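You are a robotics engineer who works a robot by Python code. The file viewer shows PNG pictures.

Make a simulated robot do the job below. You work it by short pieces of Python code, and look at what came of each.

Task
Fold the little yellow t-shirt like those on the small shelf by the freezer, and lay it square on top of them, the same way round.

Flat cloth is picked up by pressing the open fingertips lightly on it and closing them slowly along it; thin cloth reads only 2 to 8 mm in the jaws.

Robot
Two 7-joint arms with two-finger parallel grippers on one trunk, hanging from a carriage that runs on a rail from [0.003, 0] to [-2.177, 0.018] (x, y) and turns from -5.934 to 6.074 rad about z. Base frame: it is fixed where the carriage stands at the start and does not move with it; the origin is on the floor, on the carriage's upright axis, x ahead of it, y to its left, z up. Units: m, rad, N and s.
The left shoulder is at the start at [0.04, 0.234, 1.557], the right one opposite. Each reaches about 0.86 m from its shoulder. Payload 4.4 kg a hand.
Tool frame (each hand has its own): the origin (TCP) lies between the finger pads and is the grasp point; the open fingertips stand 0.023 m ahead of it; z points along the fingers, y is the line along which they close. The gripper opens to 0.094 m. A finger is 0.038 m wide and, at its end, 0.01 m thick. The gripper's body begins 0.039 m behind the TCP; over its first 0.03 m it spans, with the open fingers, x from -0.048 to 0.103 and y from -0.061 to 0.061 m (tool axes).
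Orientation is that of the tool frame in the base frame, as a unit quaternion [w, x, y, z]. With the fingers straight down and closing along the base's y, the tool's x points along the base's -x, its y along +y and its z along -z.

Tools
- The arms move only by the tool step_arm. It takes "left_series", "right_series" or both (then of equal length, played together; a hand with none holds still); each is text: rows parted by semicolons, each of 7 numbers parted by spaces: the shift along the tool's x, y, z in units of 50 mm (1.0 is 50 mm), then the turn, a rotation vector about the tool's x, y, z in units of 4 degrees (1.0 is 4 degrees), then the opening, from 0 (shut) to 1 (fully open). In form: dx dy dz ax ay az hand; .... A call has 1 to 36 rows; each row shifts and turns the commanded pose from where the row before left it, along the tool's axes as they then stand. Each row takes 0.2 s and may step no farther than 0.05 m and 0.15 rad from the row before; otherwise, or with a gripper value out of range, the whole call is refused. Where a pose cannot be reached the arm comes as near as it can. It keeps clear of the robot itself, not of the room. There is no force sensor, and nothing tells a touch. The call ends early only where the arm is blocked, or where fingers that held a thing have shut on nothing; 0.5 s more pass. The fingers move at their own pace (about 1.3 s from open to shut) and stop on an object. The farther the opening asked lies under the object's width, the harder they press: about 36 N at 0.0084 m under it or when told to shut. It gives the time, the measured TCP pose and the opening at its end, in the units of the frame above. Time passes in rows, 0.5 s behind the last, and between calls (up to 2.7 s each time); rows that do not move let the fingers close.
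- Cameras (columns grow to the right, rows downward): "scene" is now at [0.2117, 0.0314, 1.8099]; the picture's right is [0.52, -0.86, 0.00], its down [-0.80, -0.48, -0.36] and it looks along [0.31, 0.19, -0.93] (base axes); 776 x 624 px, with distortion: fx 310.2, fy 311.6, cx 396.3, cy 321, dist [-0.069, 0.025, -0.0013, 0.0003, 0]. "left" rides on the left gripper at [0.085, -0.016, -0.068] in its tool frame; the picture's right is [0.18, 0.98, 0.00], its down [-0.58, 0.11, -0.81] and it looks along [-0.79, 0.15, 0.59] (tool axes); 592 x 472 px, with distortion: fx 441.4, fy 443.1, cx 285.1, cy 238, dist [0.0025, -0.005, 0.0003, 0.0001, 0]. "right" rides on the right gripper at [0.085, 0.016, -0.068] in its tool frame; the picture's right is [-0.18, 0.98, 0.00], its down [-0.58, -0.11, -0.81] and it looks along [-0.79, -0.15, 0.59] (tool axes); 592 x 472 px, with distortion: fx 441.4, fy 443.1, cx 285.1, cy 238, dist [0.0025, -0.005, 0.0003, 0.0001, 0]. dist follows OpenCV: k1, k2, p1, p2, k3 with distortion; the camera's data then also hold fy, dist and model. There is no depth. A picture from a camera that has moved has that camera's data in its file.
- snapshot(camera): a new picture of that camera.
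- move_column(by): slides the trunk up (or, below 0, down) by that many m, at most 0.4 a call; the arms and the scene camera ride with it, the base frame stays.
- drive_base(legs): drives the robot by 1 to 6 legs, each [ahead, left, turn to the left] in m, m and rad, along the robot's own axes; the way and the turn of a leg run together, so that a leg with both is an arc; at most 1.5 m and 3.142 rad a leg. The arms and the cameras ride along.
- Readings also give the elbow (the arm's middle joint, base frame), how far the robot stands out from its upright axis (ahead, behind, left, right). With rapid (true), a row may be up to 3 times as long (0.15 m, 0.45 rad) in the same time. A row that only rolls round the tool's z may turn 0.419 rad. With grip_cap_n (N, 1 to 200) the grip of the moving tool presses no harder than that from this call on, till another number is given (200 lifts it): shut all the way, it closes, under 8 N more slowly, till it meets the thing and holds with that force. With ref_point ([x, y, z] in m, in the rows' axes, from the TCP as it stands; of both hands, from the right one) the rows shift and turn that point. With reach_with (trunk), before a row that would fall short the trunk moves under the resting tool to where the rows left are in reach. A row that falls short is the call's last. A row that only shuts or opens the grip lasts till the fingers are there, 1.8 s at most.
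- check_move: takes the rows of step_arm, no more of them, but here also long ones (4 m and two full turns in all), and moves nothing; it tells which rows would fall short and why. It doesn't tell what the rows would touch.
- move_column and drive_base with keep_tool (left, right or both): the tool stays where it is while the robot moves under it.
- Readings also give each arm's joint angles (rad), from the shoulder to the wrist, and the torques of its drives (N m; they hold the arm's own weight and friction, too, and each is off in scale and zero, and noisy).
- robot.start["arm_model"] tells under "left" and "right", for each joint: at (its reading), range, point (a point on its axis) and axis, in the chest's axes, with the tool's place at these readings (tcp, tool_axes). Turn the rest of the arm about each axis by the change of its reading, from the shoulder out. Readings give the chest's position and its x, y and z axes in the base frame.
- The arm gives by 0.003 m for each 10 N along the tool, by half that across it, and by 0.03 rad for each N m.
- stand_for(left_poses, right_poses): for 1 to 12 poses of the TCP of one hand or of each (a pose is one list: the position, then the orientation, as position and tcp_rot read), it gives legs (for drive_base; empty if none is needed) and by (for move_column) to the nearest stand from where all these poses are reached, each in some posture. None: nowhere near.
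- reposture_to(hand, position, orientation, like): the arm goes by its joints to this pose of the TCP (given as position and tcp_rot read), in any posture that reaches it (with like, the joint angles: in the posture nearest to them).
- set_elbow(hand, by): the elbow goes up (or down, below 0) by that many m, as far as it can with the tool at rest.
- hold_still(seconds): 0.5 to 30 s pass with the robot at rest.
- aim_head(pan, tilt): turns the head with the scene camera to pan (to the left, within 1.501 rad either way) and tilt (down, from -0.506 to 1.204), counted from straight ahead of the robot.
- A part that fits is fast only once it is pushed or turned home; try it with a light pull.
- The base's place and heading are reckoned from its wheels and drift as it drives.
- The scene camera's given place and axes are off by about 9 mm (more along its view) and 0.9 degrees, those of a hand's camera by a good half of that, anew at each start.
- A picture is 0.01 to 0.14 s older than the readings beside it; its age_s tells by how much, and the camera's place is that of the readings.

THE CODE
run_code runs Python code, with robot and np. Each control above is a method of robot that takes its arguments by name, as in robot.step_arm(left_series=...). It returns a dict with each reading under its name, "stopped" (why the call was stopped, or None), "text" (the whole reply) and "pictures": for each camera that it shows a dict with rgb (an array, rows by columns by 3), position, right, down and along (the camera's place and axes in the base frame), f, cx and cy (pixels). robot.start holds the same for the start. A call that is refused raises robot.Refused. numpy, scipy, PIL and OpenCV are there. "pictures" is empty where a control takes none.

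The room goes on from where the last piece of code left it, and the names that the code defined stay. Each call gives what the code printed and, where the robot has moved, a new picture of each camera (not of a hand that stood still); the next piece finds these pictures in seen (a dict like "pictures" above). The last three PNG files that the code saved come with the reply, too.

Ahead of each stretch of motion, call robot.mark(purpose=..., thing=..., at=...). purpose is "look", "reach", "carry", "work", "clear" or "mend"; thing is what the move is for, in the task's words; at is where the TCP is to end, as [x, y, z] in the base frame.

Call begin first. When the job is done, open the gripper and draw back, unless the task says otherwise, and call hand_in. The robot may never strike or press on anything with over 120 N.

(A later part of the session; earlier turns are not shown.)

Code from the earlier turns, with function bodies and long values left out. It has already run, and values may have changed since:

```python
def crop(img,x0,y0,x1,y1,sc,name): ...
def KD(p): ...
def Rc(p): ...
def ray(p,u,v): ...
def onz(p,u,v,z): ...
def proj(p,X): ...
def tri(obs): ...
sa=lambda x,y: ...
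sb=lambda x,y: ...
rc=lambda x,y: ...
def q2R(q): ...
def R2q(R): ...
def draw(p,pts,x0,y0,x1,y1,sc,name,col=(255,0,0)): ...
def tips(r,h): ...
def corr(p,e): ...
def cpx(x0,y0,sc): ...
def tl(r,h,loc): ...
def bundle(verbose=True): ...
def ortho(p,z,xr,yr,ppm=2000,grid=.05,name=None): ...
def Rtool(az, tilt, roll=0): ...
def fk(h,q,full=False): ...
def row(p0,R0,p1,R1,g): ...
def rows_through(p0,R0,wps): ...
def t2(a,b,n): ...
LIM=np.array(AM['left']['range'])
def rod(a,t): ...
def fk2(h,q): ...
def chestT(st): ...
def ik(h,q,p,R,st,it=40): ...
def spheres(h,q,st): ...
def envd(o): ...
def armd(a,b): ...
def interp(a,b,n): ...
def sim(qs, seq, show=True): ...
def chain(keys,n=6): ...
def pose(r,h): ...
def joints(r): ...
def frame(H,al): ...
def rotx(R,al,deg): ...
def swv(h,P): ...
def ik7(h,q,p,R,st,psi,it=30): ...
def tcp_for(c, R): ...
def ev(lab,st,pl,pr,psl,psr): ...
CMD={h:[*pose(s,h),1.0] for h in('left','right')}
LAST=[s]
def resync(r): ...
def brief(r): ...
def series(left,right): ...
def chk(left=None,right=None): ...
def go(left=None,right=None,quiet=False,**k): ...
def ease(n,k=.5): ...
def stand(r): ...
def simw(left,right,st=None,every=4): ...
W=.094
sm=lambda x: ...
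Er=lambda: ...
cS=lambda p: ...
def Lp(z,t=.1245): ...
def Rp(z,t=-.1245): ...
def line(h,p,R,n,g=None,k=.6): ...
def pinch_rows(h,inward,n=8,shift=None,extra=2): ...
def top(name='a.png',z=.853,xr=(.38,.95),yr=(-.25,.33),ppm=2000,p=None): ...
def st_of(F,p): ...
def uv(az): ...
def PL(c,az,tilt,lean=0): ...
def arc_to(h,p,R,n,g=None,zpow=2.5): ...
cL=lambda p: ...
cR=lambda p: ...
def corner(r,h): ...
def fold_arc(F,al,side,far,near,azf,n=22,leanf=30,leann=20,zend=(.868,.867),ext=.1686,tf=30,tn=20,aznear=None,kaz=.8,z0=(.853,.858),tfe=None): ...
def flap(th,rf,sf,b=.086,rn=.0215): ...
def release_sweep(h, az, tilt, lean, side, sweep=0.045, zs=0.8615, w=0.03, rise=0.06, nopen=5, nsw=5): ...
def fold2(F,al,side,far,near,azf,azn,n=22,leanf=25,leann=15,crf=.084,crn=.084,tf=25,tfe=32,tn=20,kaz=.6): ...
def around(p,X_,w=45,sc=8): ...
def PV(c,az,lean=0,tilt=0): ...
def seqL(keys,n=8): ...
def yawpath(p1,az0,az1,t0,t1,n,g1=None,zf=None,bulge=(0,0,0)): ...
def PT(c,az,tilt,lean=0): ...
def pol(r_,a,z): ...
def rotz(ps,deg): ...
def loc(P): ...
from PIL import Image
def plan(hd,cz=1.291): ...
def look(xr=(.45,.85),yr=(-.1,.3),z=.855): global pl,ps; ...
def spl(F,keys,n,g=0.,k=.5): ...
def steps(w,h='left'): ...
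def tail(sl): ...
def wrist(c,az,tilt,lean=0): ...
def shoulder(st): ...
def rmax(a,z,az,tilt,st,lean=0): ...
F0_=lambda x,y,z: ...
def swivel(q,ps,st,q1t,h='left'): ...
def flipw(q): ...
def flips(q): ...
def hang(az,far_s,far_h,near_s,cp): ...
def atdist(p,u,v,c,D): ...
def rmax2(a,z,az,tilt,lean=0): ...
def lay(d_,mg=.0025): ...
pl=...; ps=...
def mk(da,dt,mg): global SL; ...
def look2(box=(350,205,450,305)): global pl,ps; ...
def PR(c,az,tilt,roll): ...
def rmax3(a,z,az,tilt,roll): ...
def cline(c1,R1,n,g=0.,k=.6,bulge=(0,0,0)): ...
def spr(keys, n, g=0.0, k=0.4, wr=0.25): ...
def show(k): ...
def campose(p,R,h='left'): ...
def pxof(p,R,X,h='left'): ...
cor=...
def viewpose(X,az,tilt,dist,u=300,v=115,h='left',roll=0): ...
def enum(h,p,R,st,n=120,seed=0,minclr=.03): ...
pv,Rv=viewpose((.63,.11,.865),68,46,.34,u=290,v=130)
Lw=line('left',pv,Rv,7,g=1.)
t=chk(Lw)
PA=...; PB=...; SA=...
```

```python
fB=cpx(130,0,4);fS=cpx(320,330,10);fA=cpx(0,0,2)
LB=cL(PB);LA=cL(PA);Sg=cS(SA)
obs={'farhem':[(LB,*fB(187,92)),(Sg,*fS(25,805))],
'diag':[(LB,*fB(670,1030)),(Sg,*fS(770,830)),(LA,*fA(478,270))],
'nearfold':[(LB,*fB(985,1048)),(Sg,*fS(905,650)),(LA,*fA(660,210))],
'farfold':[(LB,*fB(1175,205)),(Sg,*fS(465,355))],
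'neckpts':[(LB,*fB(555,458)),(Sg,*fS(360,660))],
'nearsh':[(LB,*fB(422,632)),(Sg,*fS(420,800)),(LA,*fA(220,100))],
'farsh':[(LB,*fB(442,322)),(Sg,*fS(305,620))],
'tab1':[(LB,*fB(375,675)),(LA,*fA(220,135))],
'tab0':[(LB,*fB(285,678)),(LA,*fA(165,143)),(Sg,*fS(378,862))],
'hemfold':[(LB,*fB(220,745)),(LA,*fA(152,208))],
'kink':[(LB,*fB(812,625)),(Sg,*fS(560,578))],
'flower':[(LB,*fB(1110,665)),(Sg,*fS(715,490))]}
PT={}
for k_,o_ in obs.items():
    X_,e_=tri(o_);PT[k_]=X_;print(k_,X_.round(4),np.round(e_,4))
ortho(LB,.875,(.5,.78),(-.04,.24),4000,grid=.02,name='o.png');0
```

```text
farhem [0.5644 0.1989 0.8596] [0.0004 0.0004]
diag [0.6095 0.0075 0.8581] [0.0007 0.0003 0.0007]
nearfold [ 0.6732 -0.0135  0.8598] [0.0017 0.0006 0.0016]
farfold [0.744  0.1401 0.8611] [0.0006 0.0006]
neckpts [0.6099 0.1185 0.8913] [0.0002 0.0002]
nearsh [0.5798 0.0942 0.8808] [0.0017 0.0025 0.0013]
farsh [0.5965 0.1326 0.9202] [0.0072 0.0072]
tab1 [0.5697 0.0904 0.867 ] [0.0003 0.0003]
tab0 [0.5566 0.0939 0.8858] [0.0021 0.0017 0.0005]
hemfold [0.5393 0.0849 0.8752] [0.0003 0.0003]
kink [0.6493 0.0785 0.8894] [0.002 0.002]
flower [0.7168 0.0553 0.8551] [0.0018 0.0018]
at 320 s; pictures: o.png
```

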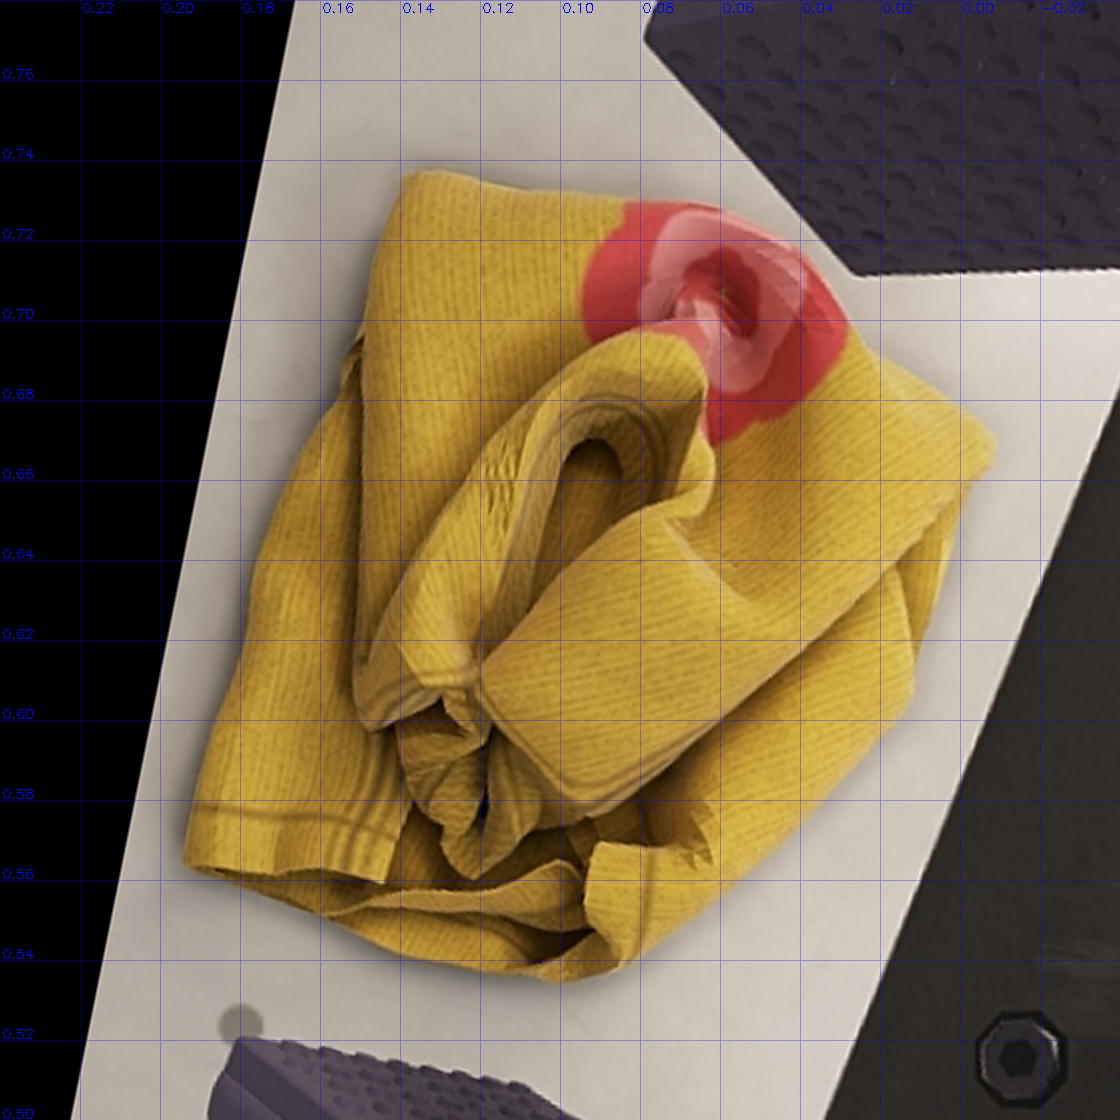

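```python
st_=stand(LAST[0]);print(st_)
for nm,c_,az_,ti_ in(('farsh',(.605,.142,.87),-15,15),('farsh2',(.565,.185,.87),-20,15),('dog',(.555,.08,.866),-60,15),('dog2',(.555,.08,.866),100,25)):
    s_=enum('left',*PL(c_,az_,ti_),st_,n=150,minclr=.0);s_=[x for x in s_ if x[1][5]>0];print(nm,len(s_))
    for x in s_[::max(1,len(s_)//8)]: print('   ',x)
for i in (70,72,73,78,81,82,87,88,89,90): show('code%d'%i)
```

```text
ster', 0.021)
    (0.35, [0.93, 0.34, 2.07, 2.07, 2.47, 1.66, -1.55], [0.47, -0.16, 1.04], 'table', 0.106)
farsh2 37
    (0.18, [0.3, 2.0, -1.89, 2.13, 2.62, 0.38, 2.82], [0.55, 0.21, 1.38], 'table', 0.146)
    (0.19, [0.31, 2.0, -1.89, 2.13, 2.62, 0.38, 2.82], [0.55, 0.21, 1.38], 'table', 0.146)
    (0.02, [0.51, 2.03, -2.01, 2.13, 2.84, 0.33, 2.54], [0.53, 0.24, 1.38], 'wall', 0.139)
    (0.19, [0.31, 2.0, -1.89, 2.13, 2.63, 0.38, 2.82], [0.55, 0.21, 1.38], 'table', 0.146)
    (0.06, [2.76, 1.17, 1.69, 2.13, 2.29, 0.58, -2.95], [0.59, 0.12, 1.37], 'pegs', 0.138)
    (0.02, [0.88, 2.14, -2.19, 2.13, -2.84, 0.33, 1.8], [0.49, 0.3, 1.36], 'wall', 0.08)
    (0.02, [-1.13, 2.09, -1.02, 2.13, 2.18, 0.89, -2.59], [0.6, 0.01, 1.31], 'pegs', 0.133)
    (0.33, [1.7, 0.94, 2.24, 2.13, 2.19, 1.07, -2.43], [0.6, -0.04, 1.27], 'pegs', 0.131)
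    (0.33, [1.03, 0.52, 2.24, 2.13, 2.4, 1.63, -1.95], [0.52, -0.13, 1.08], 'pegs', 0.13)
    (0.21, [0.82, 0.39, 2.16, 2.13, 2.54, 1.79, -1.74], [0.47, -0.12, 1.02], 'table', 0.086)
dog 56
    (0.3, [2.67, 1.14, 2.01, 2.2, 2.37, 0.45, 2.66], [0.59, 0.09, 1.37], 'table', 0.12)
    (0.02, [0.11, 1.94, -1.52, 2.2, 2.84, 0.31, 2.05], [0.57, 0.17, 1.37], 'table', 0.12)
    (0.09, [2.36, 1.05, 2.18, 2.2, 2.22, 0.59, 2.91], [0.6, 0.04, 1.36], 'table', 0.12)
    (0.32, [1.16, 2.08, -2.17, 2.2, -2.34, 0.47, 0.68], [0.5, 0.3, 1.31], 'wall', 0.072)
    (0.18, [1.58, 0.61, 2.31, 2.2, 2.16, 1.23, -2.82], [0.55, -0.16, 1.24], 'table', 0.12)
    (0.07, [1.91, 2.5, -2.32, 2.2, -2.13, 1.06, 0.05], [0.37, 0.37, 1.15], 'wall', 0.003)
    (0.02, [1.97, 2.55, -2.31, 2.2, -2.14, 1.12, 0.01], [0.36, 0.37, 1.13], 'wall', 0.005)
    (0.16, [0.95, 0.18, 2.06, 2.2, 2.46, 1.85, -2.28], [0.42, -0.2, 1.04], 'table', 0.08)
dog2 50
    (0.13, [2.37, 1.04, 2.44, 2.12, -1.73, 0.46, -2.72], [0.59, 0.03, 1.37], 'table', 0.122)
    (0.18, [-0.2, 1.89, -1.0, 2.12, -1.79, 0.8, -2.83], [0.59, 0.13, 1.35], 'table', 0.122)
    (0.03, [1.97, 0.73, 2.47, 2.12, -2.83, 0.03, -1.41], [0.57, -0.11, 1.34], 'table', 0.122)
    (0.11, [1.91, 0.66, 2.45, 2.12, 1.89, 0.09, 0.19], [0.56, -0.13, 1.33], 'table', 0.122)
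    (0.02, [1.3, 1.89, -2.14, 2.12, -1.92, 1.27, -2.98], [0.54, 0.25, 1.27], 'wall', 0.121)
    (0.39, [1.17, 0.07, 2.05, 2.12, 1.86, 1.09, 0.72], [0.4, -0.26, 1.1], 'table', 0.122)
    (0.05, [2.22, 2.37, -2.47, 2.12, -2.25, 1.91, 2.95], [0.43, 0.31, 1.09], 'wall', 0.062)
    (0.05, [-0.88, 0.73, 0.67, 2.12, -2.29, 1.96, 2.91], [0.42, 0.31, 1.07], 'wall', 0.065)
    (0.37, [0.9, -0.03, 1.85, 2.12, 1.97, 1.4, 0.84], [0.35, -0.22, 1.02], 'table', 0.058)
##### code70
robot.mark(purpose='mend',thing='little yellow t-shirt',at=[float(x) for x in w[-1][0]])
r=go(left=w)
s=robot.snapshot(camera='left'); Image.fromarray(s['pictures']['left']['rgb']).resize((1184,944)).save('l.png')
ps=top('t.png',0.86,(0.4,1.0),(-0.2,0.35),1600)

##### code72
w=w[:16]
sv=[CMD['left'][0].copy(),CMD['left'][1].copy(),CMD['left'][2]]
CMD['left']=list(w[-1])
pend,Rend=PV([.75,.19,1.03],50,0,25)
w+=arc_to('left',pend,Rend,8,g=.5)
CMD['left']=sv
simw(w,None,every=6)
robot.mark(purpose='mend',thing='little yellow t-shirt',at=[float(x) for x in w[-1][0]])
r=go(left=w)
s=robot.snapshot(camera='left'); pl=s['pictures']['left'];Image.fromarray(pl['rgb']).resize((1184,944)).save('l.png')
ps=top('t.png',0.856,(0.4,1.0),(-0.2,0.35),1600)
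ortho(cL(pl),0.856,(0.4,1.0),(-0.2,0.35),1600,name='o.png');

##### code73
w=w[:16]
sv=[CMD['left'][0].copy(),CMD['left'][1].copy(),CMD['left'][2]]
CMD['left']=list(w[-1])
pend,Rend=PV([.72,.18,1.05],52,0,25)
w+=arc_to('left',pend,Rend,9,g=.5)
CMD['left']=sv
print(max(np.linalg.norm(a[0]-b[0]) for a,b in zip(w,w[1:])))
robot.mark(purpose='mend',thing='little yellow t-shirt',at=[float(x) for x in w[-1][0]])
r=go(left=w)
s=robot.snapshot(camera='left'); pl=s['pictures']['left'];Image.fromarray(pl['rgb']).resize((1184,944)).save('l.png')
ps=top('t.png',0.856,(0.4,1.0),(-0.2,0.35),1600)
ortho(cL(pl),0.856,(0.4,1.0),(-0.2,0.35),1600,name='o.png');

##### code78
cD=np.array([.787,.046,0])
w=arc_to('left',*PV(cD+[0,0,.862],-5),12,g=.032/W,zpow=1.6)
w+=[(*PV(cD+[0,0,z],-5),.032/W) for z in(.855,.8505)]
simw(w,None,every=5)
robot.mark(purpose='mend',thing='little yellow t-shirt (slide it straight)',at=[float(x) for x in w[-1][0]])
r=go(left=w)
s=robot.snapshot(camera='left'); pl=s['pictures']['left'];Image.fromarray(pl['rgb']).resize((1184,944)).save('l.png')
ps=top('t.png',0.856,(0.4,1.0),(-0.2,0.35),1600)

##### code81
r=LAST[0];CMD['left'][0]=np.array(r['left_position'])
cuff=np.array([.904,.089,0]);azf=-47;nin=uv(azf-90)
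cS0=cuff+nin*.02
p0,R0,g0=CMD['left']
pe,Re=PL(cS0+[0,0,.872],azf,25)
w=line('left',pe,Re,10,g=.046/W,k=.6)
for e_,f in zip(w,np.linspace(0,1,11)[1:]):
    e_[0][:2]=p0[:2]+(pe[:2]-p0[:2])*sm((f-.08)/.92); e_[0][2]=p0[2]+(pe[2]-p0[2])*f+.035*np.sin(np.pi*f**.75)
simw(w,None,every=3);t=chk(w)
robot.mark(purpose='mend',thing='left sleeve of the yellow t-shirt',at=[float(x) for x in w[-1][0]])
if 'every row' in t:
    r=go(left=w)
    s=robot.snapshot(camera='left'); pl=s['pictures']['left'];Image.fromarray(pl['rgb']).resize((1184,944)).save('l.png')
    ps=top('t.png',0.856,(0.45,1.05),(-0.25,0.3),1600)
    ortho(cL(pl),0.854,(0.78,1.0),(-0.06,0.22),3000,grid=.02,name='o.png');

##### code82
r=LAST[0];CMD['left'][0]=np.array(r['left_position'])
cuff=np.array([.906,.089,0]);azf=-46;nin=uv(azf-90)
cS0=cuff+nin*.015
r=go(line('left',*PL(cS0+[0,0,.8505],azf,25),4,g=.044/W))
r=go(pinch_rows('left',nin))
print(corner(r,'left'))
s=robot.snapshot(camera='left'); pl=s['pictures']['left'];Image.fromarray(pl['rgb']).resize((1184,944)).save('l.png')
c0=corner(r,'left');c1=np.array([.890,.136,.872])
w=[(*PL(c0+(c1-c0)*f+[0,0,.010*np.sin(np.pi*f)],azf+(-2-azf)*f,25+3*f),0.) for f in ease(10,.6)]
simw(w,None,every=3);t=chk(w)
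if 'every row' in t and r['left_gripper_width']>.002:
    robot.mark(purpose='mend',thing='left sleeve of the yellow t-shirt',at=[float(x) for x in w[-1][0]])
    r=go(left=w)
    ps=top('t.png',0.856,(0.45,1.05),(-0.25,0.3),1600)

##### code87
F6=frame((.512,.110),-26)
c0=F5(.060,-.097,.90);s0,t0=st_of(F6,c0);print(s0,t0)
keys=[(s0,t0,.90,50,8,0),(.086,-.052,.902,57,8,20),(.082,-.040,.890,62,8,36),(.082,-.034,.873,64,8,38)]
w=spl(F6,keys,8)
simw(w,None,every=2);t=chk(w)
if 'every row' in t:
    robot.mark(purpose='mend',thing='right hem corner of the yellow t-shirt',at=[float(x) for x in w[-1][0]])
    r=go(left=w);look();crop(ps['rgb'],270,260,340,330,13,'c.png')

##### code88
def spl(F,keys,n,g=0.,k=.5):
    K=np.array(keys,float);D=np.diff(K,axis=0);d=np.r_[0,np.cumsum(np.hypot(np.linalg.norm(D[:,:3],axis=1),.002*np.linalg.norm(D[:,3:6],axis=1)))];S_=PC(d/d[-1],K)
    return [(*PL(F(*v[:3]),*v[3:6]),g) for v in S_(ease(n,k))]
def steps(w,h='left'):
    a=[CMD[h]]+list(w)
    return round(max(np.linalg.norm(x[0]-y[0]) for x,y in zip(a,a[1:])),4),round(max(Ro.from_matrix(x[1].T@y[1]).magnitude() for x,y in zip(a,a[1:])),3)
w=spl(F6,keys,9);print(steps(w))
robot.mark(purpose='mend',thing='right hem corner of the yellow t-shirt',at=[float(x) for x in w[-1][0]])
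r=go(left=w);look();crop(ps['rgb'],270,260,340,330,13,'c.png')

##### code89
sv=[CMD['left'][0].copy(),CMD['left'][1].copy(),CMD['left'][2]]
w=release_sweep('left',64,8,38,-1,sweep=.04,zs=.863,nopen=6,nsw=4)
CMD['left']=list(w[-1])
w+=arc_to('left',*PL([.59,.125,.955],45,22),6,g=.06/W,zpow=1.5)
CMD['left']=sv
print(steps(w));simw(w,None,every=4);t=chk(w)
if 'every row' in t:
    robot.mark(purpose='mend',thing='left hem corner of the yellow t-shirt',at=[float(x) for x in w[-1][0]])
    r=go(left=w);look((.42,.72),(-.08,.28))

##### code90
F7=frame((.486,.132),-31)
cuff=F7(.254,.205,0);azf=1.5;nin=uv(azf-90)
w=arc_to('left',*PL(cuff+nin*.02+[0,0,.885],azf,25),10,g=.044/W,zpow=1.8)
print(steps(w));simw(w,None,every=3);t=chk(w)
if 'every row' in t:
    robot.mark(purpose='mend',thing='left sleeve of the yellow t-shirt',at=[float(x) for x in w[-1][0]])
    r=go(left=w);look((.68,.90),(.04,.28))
at 320 s; pictures: none, as the robot has not moved
```

```python
def cpt(h='left'):
    p0,R0,_=CMD[h];zt=R0[:,2];return p0+R0@np.array([-.019,0,.023])
for az_,ti_ in((5,14),(10,14),(15,14),(20,14)):
    ph,Rh=PR((.598,.150,.905),az_,ti_,0)
    Lw=arc_to('left',ph,Rh,12,g=.042/W,zpow=1.5);print(az_,steps(Lw));t=chk(Lw);q=simw(Lw,None,every=4)
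```

```text
5 (np.float64(0.0232), 0.141)
check: every row is in reach
0       err 0.000 0.000 arms 0.345 L wall 0.105 R table 0.260 elb [0.52 0.27 1.34] [-0.35 -0.46  1.18] [ 1.   2.  -1.4  2.4 -1.9  1.9  2.8] [ 1.3  0.8 -1.4  2.   1.1 -1.4 -2.2]
4       err 0.000 0.000 arms 0.345 L wall 0.071 R table 0.260 elb [0.48 0.3  1.36] [-0.35 -0.46  1.18] [ 1.   2.2 -1.6  2.4 -2.1  1.5  2.4] [ 1.3  0.8 -1.4  2.   1.1 -1.4 -2.2]
8       err 0.000 0.000 arms 0.345 L wall 0.058 R table 0.260 elb [0.47 0.32 1.37] [-0.35 -0.46  1.18] [ 1.   2.2 -1.9  2.3 -2.3  0.9  1.9] [ 1.3  0.8 -1.4  2.   1.1 -1.4 -2.2]
11      err 0.000 0.000 arms 0.345 L wall 0.068 R table 0.260 elb [0.48 0.31 1.36] [-0.35 -0.46  1.18] [ 1.   2.2 -2.   2.1 -2.2  0.6  1.7] [ 1.3  0.8 -1.4  2.   1.1 -1.4 -2.2]
worst [0. 0.] [0.3447 0.0571 0.2595]
10 (np.float64(0.0232), 0.132)
check: every row is in reach
0       err 0.000 0.000 arms 0.345 L wall 0.105 R table 0.260 elb [0.52 0.27 1.34] [-0.35 -0.46  1.18] [ 1.   2.  -1.4  2.4 -1.9  1.9  2.8] [ 1.3  0.8 -1.4  2.   1.1 -1.4 -2.2]
4       err 0.000 0.000 arms 0.345 L wall 0.071 R table 0.260 elb [0.48 0.3  1.36] [-0.35 -0.46  1.18] [ 1.   2.2 -1.6  2.4 -2.1  1.5  2.4] [ 1.3  0.8 -1.4  2.   1.1 -1.4 -2.2]
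8       err 0.000 0.000 arms 0.345 L wall 0.057 R table 0.260 elb [0.47 0.32 1.36] [-0.35 -0.46  1.18] [ 1.   2.2 -1.9  2.3 -2.2  0.9  1.9] [ 1.3  0.8 -1.4  2.   1.1 -1.4 -2.2]
11      err 0.000 0.000 arms 0.345 L wall 0.066 R table 0.260 elb [0.48 0.31 1.36] [-0.35 -0.46  1.18] [ 1.   2.2 -2.   2.1 -2.2  0.6  1.7] [ 1.3  0.8 -1.4  2.   1.1 -1.4 -2.2]
worst [0. 0.] [0.3447 0.0568 0.2595]
15 (np.float64(0.0232), 0.124)
check: every row is in reach
0       err 0.000 0.000 arms 0.345 L wall 0.105 R table 0.260 elb [0.52 0.27 1.34] [-0.35 -0.46  1.18] [ 1.   2.  -1.4  2.4 -1.9  1.9  2.8] [ 1.3  0.8 -1.4  2.   1.1 -1.4 -2.2]
4       err 0.000 0.000 arms 0.345 L wall 0.071 R table 0.260 elb [0.48 0.3  1.36] [-0.35 -0.46  1.18] [ 1.   2.2 -1.6  2.4 -2.1  1.5  2.4] [ 1.3  0.8 -1.4  2.   1.1 -1.4 -2.2]
8       err 0.000 0.000 arms 0.345 L wall 0.056 R table 0.260 elb [0.47 0.32 1.36] [-0.35 -0.46  1.18] [ 1.   2.2 -1.9  2.3 -2.2  0.9  2. ] [ 1.3  0.8 -1.4  2.   1.1 -1.4 -2.2]
11      err 0.000 0.000 arms 0.345 L wall 0.063 R table 0.260 elb [0.48 0.31 1.35] [-0.35 -0.46  1.18] [ 1.   2.2 -2.   2.1 -2.2  0.7  1.8] [ 1.3  0.8 -1.4  2.   1.1 -1.4 -2.2]
worst [0. 0.] [0.3447 0.0564 0.2595]
20 (np.float64(0.0233), 0.115)
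check: every row is in reach
0       err 0.000 0.000 arms 0.345 L wall 0.105 R table 0.260 elb [0.52 0.27 1.34] [-0.35 -0.46  1.18] [ 1.   2.  -1.4  2.4 -1.9  1.9  2.8] [ 1.3  0.8 -1.4  2.   1.1 -1.4 -2.2]
4       err 0.000 0.000 arms 0.345 L wall 0.072 R table 0.260 elb [0.48 0.3  1.36] [-0.35 -0.46  1.18] [ 1.   2.2 -1.6  2.4 -2.1  1.5  2.4] [ 1.3  0.8 -1.4  2.   1.1 -1.4 -2.2]
8       err 0.000 0.000 arms 0.345 L wall 0.056 R table 0.260 elb [0.47 0.32 1.36] [-0.35 -0.46  1.18] [ 1.   2.2 -1.9  2.3 -2.2  0.9  2. ] [ 1.3  0.8 -1.4  2.   1.1 -1.4 -2.2]
11      err 0.000 0.000 arms 0.345 L wall 0.061 R table 0.260 elb [0.48 0.31 1.35] [-0.35 -0.46  1.18] [ 1.   2.2 -2.   2.1 -2.2  0.7  1.9] [ 1.3  0.8 -1.4  2.   1.1 -1.4 -2.2]
worst [0. 0.] [0.3447 0.0558 0.2595]
at 320 s; pictures: scene
```

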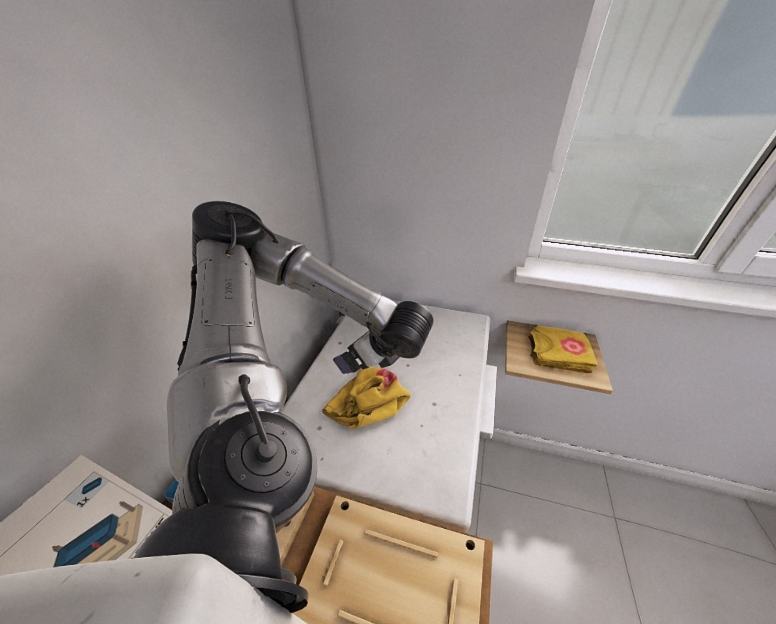

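```python
ph,Rh=PR((.598,.150,.912),5,14,0)
Lw=arc_to('left',ph,Rh,13,g=.042/W,zpow=1.5)
robot.mark(purpose='mend',thing='far shoulder of the yellow t-shirt',at=[float(x) for x in ph])
r=go(Lw);look2((320,330,440,440));PC_=pl
```

```text
t 322.7 stopped None base [0.0014, -0.002, -1.224] chest [-0.0001, -0.0, 1.2612]
left [0.6105 0.1512 0.9397] dev mm [-0.3  0.1  0.8] deg 0.29 w 0.042 elb [0.481, 0.303, 1.371] 
   q [0.916, 2.194, -1.962, 2.152, -2.236, 0.569, 1.682] tau [-6.36, 8.37, 6.67, 0.14, -0.08, 0.1, -0.01]
right [ 0.0044 -0.5412  1.0273] dev mm [-0.1  0.1  0.3] deg 0.00 w 0.0426 elb [-0.352, -0.455, 1.183] 
   q [1.272, 0.813, -1.44, 2.023, 1.061, -1.372, -2.171] tau [19.67, 3.5, 6.82, 1.27, -0.8, 0.11, 0.24]
at 323 s; pictures: scene, left, l.png, c.png
```

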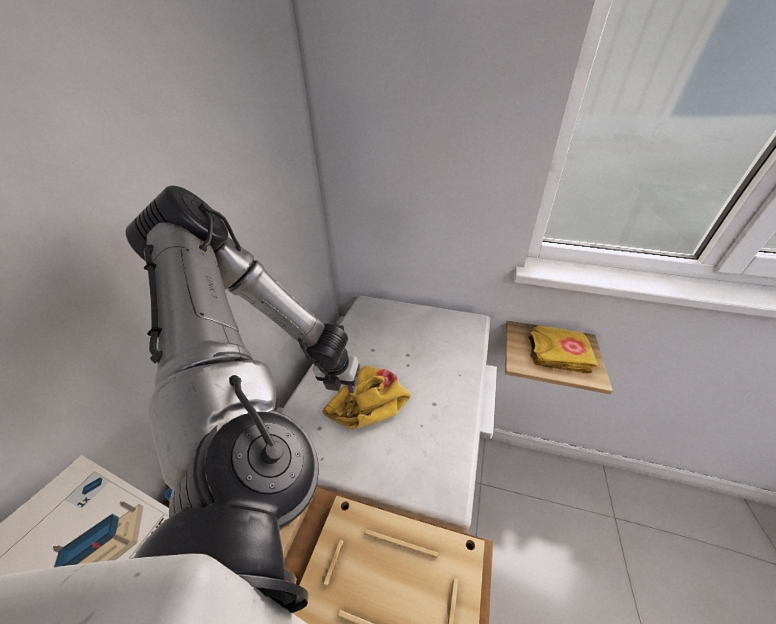

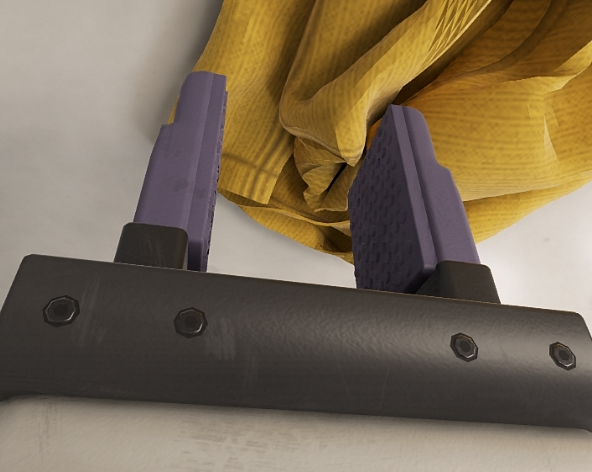

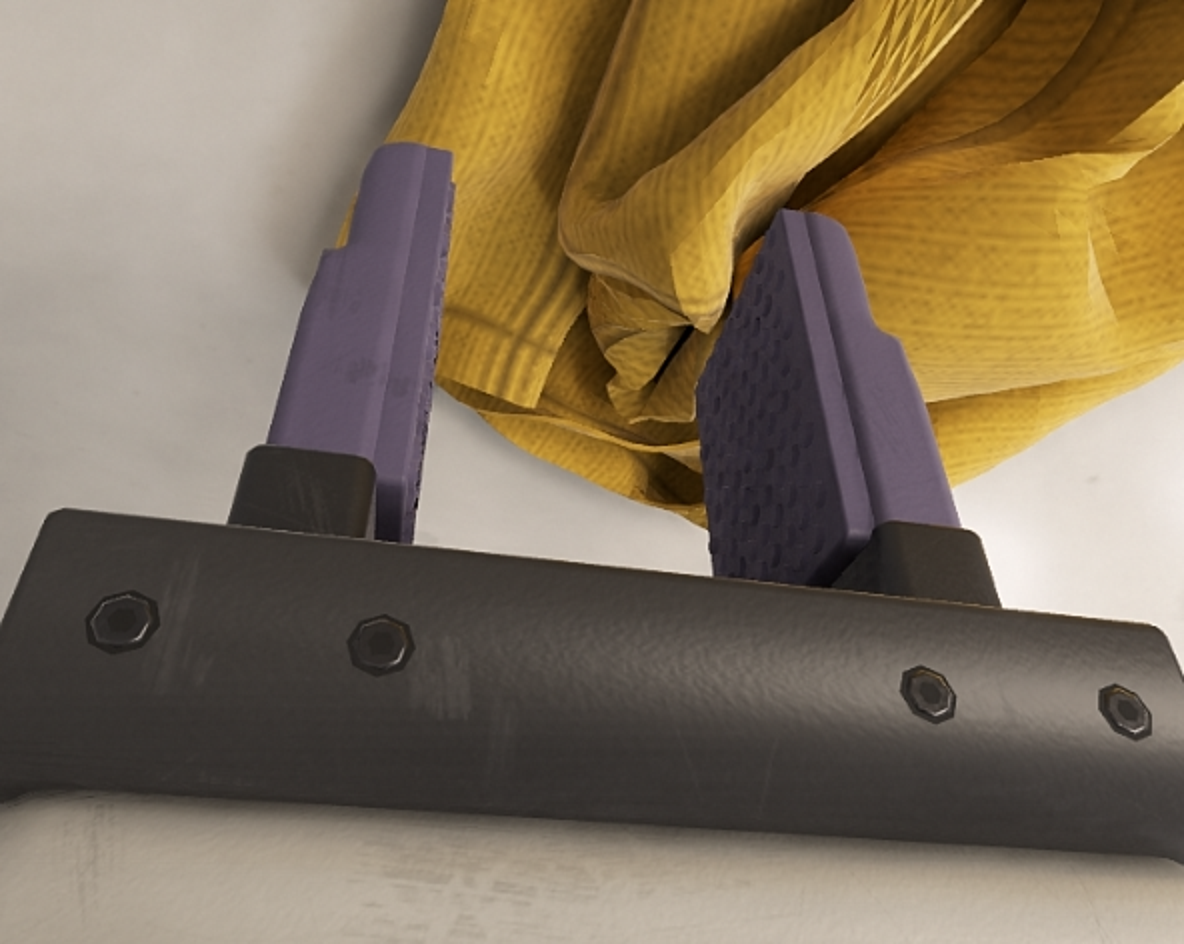

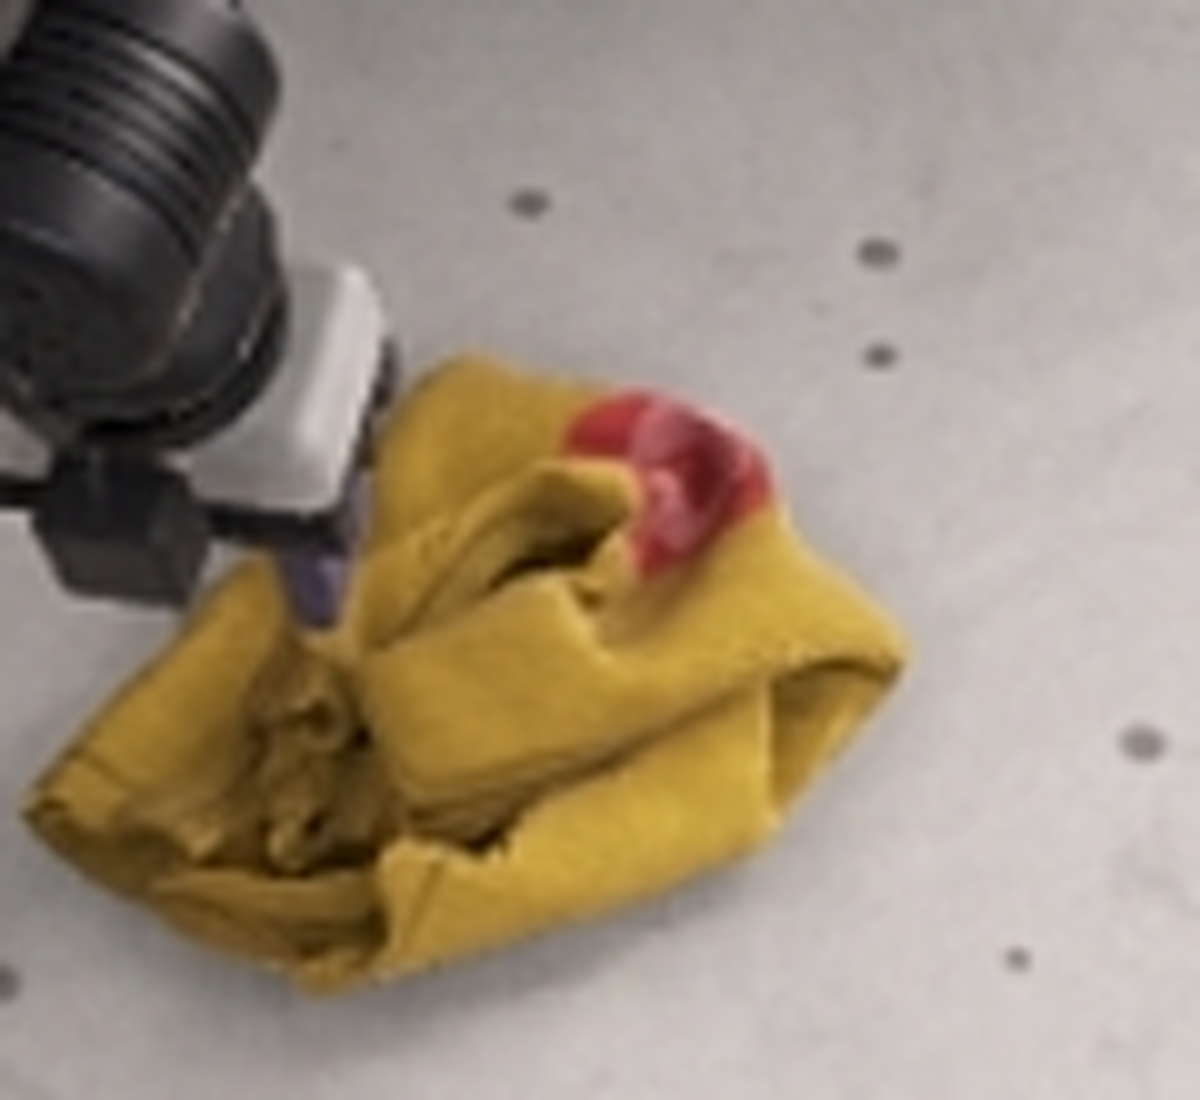

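```python
LC=cL(PC_)
for nm,b,c in(('farsh corner',(443,322),(585,265)),('seam top',(520,390),(690,300)),('rim bend',(560,335),(668,160)),('neck pt',(545,445),(712,325)),('hemflap tip',(238,392),(535,405)),('zigzag',(800,430),(900,50)),('kink',(812,625),(1085,160)),('crease',(535,293),(615,203))):
    X_,e_=tri([(LB,*fB(*b)),(LC,*fA(*c))]);print(nm,X_.round(4),np.round(e_,4))
```

```text
farsh corner [0.5992 0.1463 0.8738] [0.0021 0.0021]
seam top [0.6073 0.1296 0.894 ] [0.0014 0.0014]
rim bend [0.621  0.1384 0.8725] [0.004 0.004]
neck pt [0.6069 0.1222 0.8964] [0.0019 0.0019]
hemflap tip [0.5596 0.145  0.8655] [0.0009 0.0009]
zigzag [0.6539 0.1129 0.8923] [0.001 0.001]
kink [0.6476 0.0794 0.8982] [0.0017 0.0017]
crease [0.6157 0.146  0.8819] [0.0022 0.0022]
at 323 s; pictures: none, as the robot has not moved
```

```python
r=go(line('left',*PR((.599,.1485,.870),5,14,0),4))
r=go(pinch_rows('left',uv(-85),n=7,extra=1))
c0=corner(r,'left');print(c0)
look2((320,330,440,440));PD=pl;Image.fromarray(pl['rgb']).resize((1184,944)).save('a.png')
if r['left_gripper_width']>.002:
    c0=cpt()
    Lw=spr([(*c0,5,14,0),(.592,.142,.886,0,13,0),(.578,.167,.888,-8,12,0),(.568,.181,.877,-14,11,0)],9)
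    t=chk(Lw);q=simw(Lw,None,every=4)
    if 'every row' in t:
        r=go(Lw);look2((310,330,430,440))
```

```text
t 324.0 stopped None base [0.0015, -0.002, -1.224] chest [-0.0, -0.0, 1.2612]
left [0.6121 0.15   0.8978] dev mm [0.3 0.4 0.9] deg 0.36 w 0.042 elb [0.498, 0.298, 1.335] 
   q [1.026, 2.108, -2.107, 2.082, -2.356, 0.565, 1.778] tau [-5.87, 6.88, 5.88, 0.59, -0.12, 0.19, 0.01]
right [ 0.0046 -0.5412  1.0273] dev mm [0.1 0.1 0.3] deg 0.00 w 0.0426 elb [-0.352, -0.455, 1.183] 
   q [1.272, 0.813, -1.44, 2.023, 1.061, -1.372, -2.171] tau [19.32, 3.87, 7.04, 1.03, -0.82, 0.09, 0.19]
t 326.0 stopped None base [0.0014, -0.002, -1.224] chest [-0.0, -0.0001, 1.2612]
left [0.6138 0.131  0.898 ] dev mm [ 0.4 -0.2  1.1] deg 0.33 w 0.0022 elb [0.506, 0.292, 1.3291] 
   q [1.035, 2.08, -2.079, 2.091, -2.342, 0.611, 1.792] tau [-5.78, 7.2, 6.16, 1.27, -0.18, 0.17, 0.03]
right [ 0.0046 -0.5413  1.0273] dev mm [0.1 0.  0.3] deg 0.00 w 0.0426 elb [-0.352, -0.455, 1.183] 
   q [1.272, 0.813, -1.44, 2.023, 1.061, -1.372, -2.171] tau [19.72, 3.98, 7.02, 1.41, -0.83, 0.06, 0.22]
[0.6011 0.1298 0.871 ]
check: every row is in reach
0       err 0.000 0.000 arms 0.345 L wall 0.081 R table 0.260 elb [0.5  0.29 1.34] [-0.35 -0.46  1.18] [ 1.   2.1 -2.1  2.1 -2.3  0.6  1.7] [ 1.3  0.8 -1.4  2.   1.1 -1.4 -2.2]
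4       err 0.000 0.000 arms 0.345 L wall 0.076 R table 0.260 elb [0.49 0.3  1.36] [-0.35 -0.46  1.18] [ 0.9  2.2 -2.1  2.1 -2.3  0.5  1.6] [ 1.3  0.8 -1.4  2.   1.1 -1.4 -2.2]
8       err 0.000 0.000 arms 0.345 L wall 0.077 R table 0.260 elb [0.49 0.3  1.36] [-0.35 -0.46  1.18] [ 0.9  2.2 -2.1  2.1 -2.4  0.4  1.5] [ 1.3  0.8 -1.4  2.   1.1 -1.4 -2.2]
worst [0.0002 0.    ] [0.3447 0.076  0.2598]
t 328.2 stopped None base [0.0014, -0.002, -1.224] chest [-0.0001, -0.0, 1.2612]
left [0.5815 0.1778 0.9039] dev mm [-0.3  0.3  0.7] deg 0.39 w 0.0022 elb [0.487, 0.301, 1.362] 
   q [0.915, 2.162, -2.136, 2.114, -2.405, 0.375, 1.484] tau [-7.8, 8.57, 4.82, 0.96, -0.07, 0.1, -0.06]
right [ 0.0044 -0.5412  1.0273] dev mm [-0.1  0.1  0.3] deg 0.00 w 0.0426 elb [-0.352, -0.455, 1.183] 
   q [1.272, 0.813, -1.44, 2.023, 1.061, -1.372, -2.171] tau [19.62, 4.0, 7.21, 1.36, -0.78, 0.18, 0.2]
at 329 s; pictures: scene, left, a.png, l.png, c.png
```

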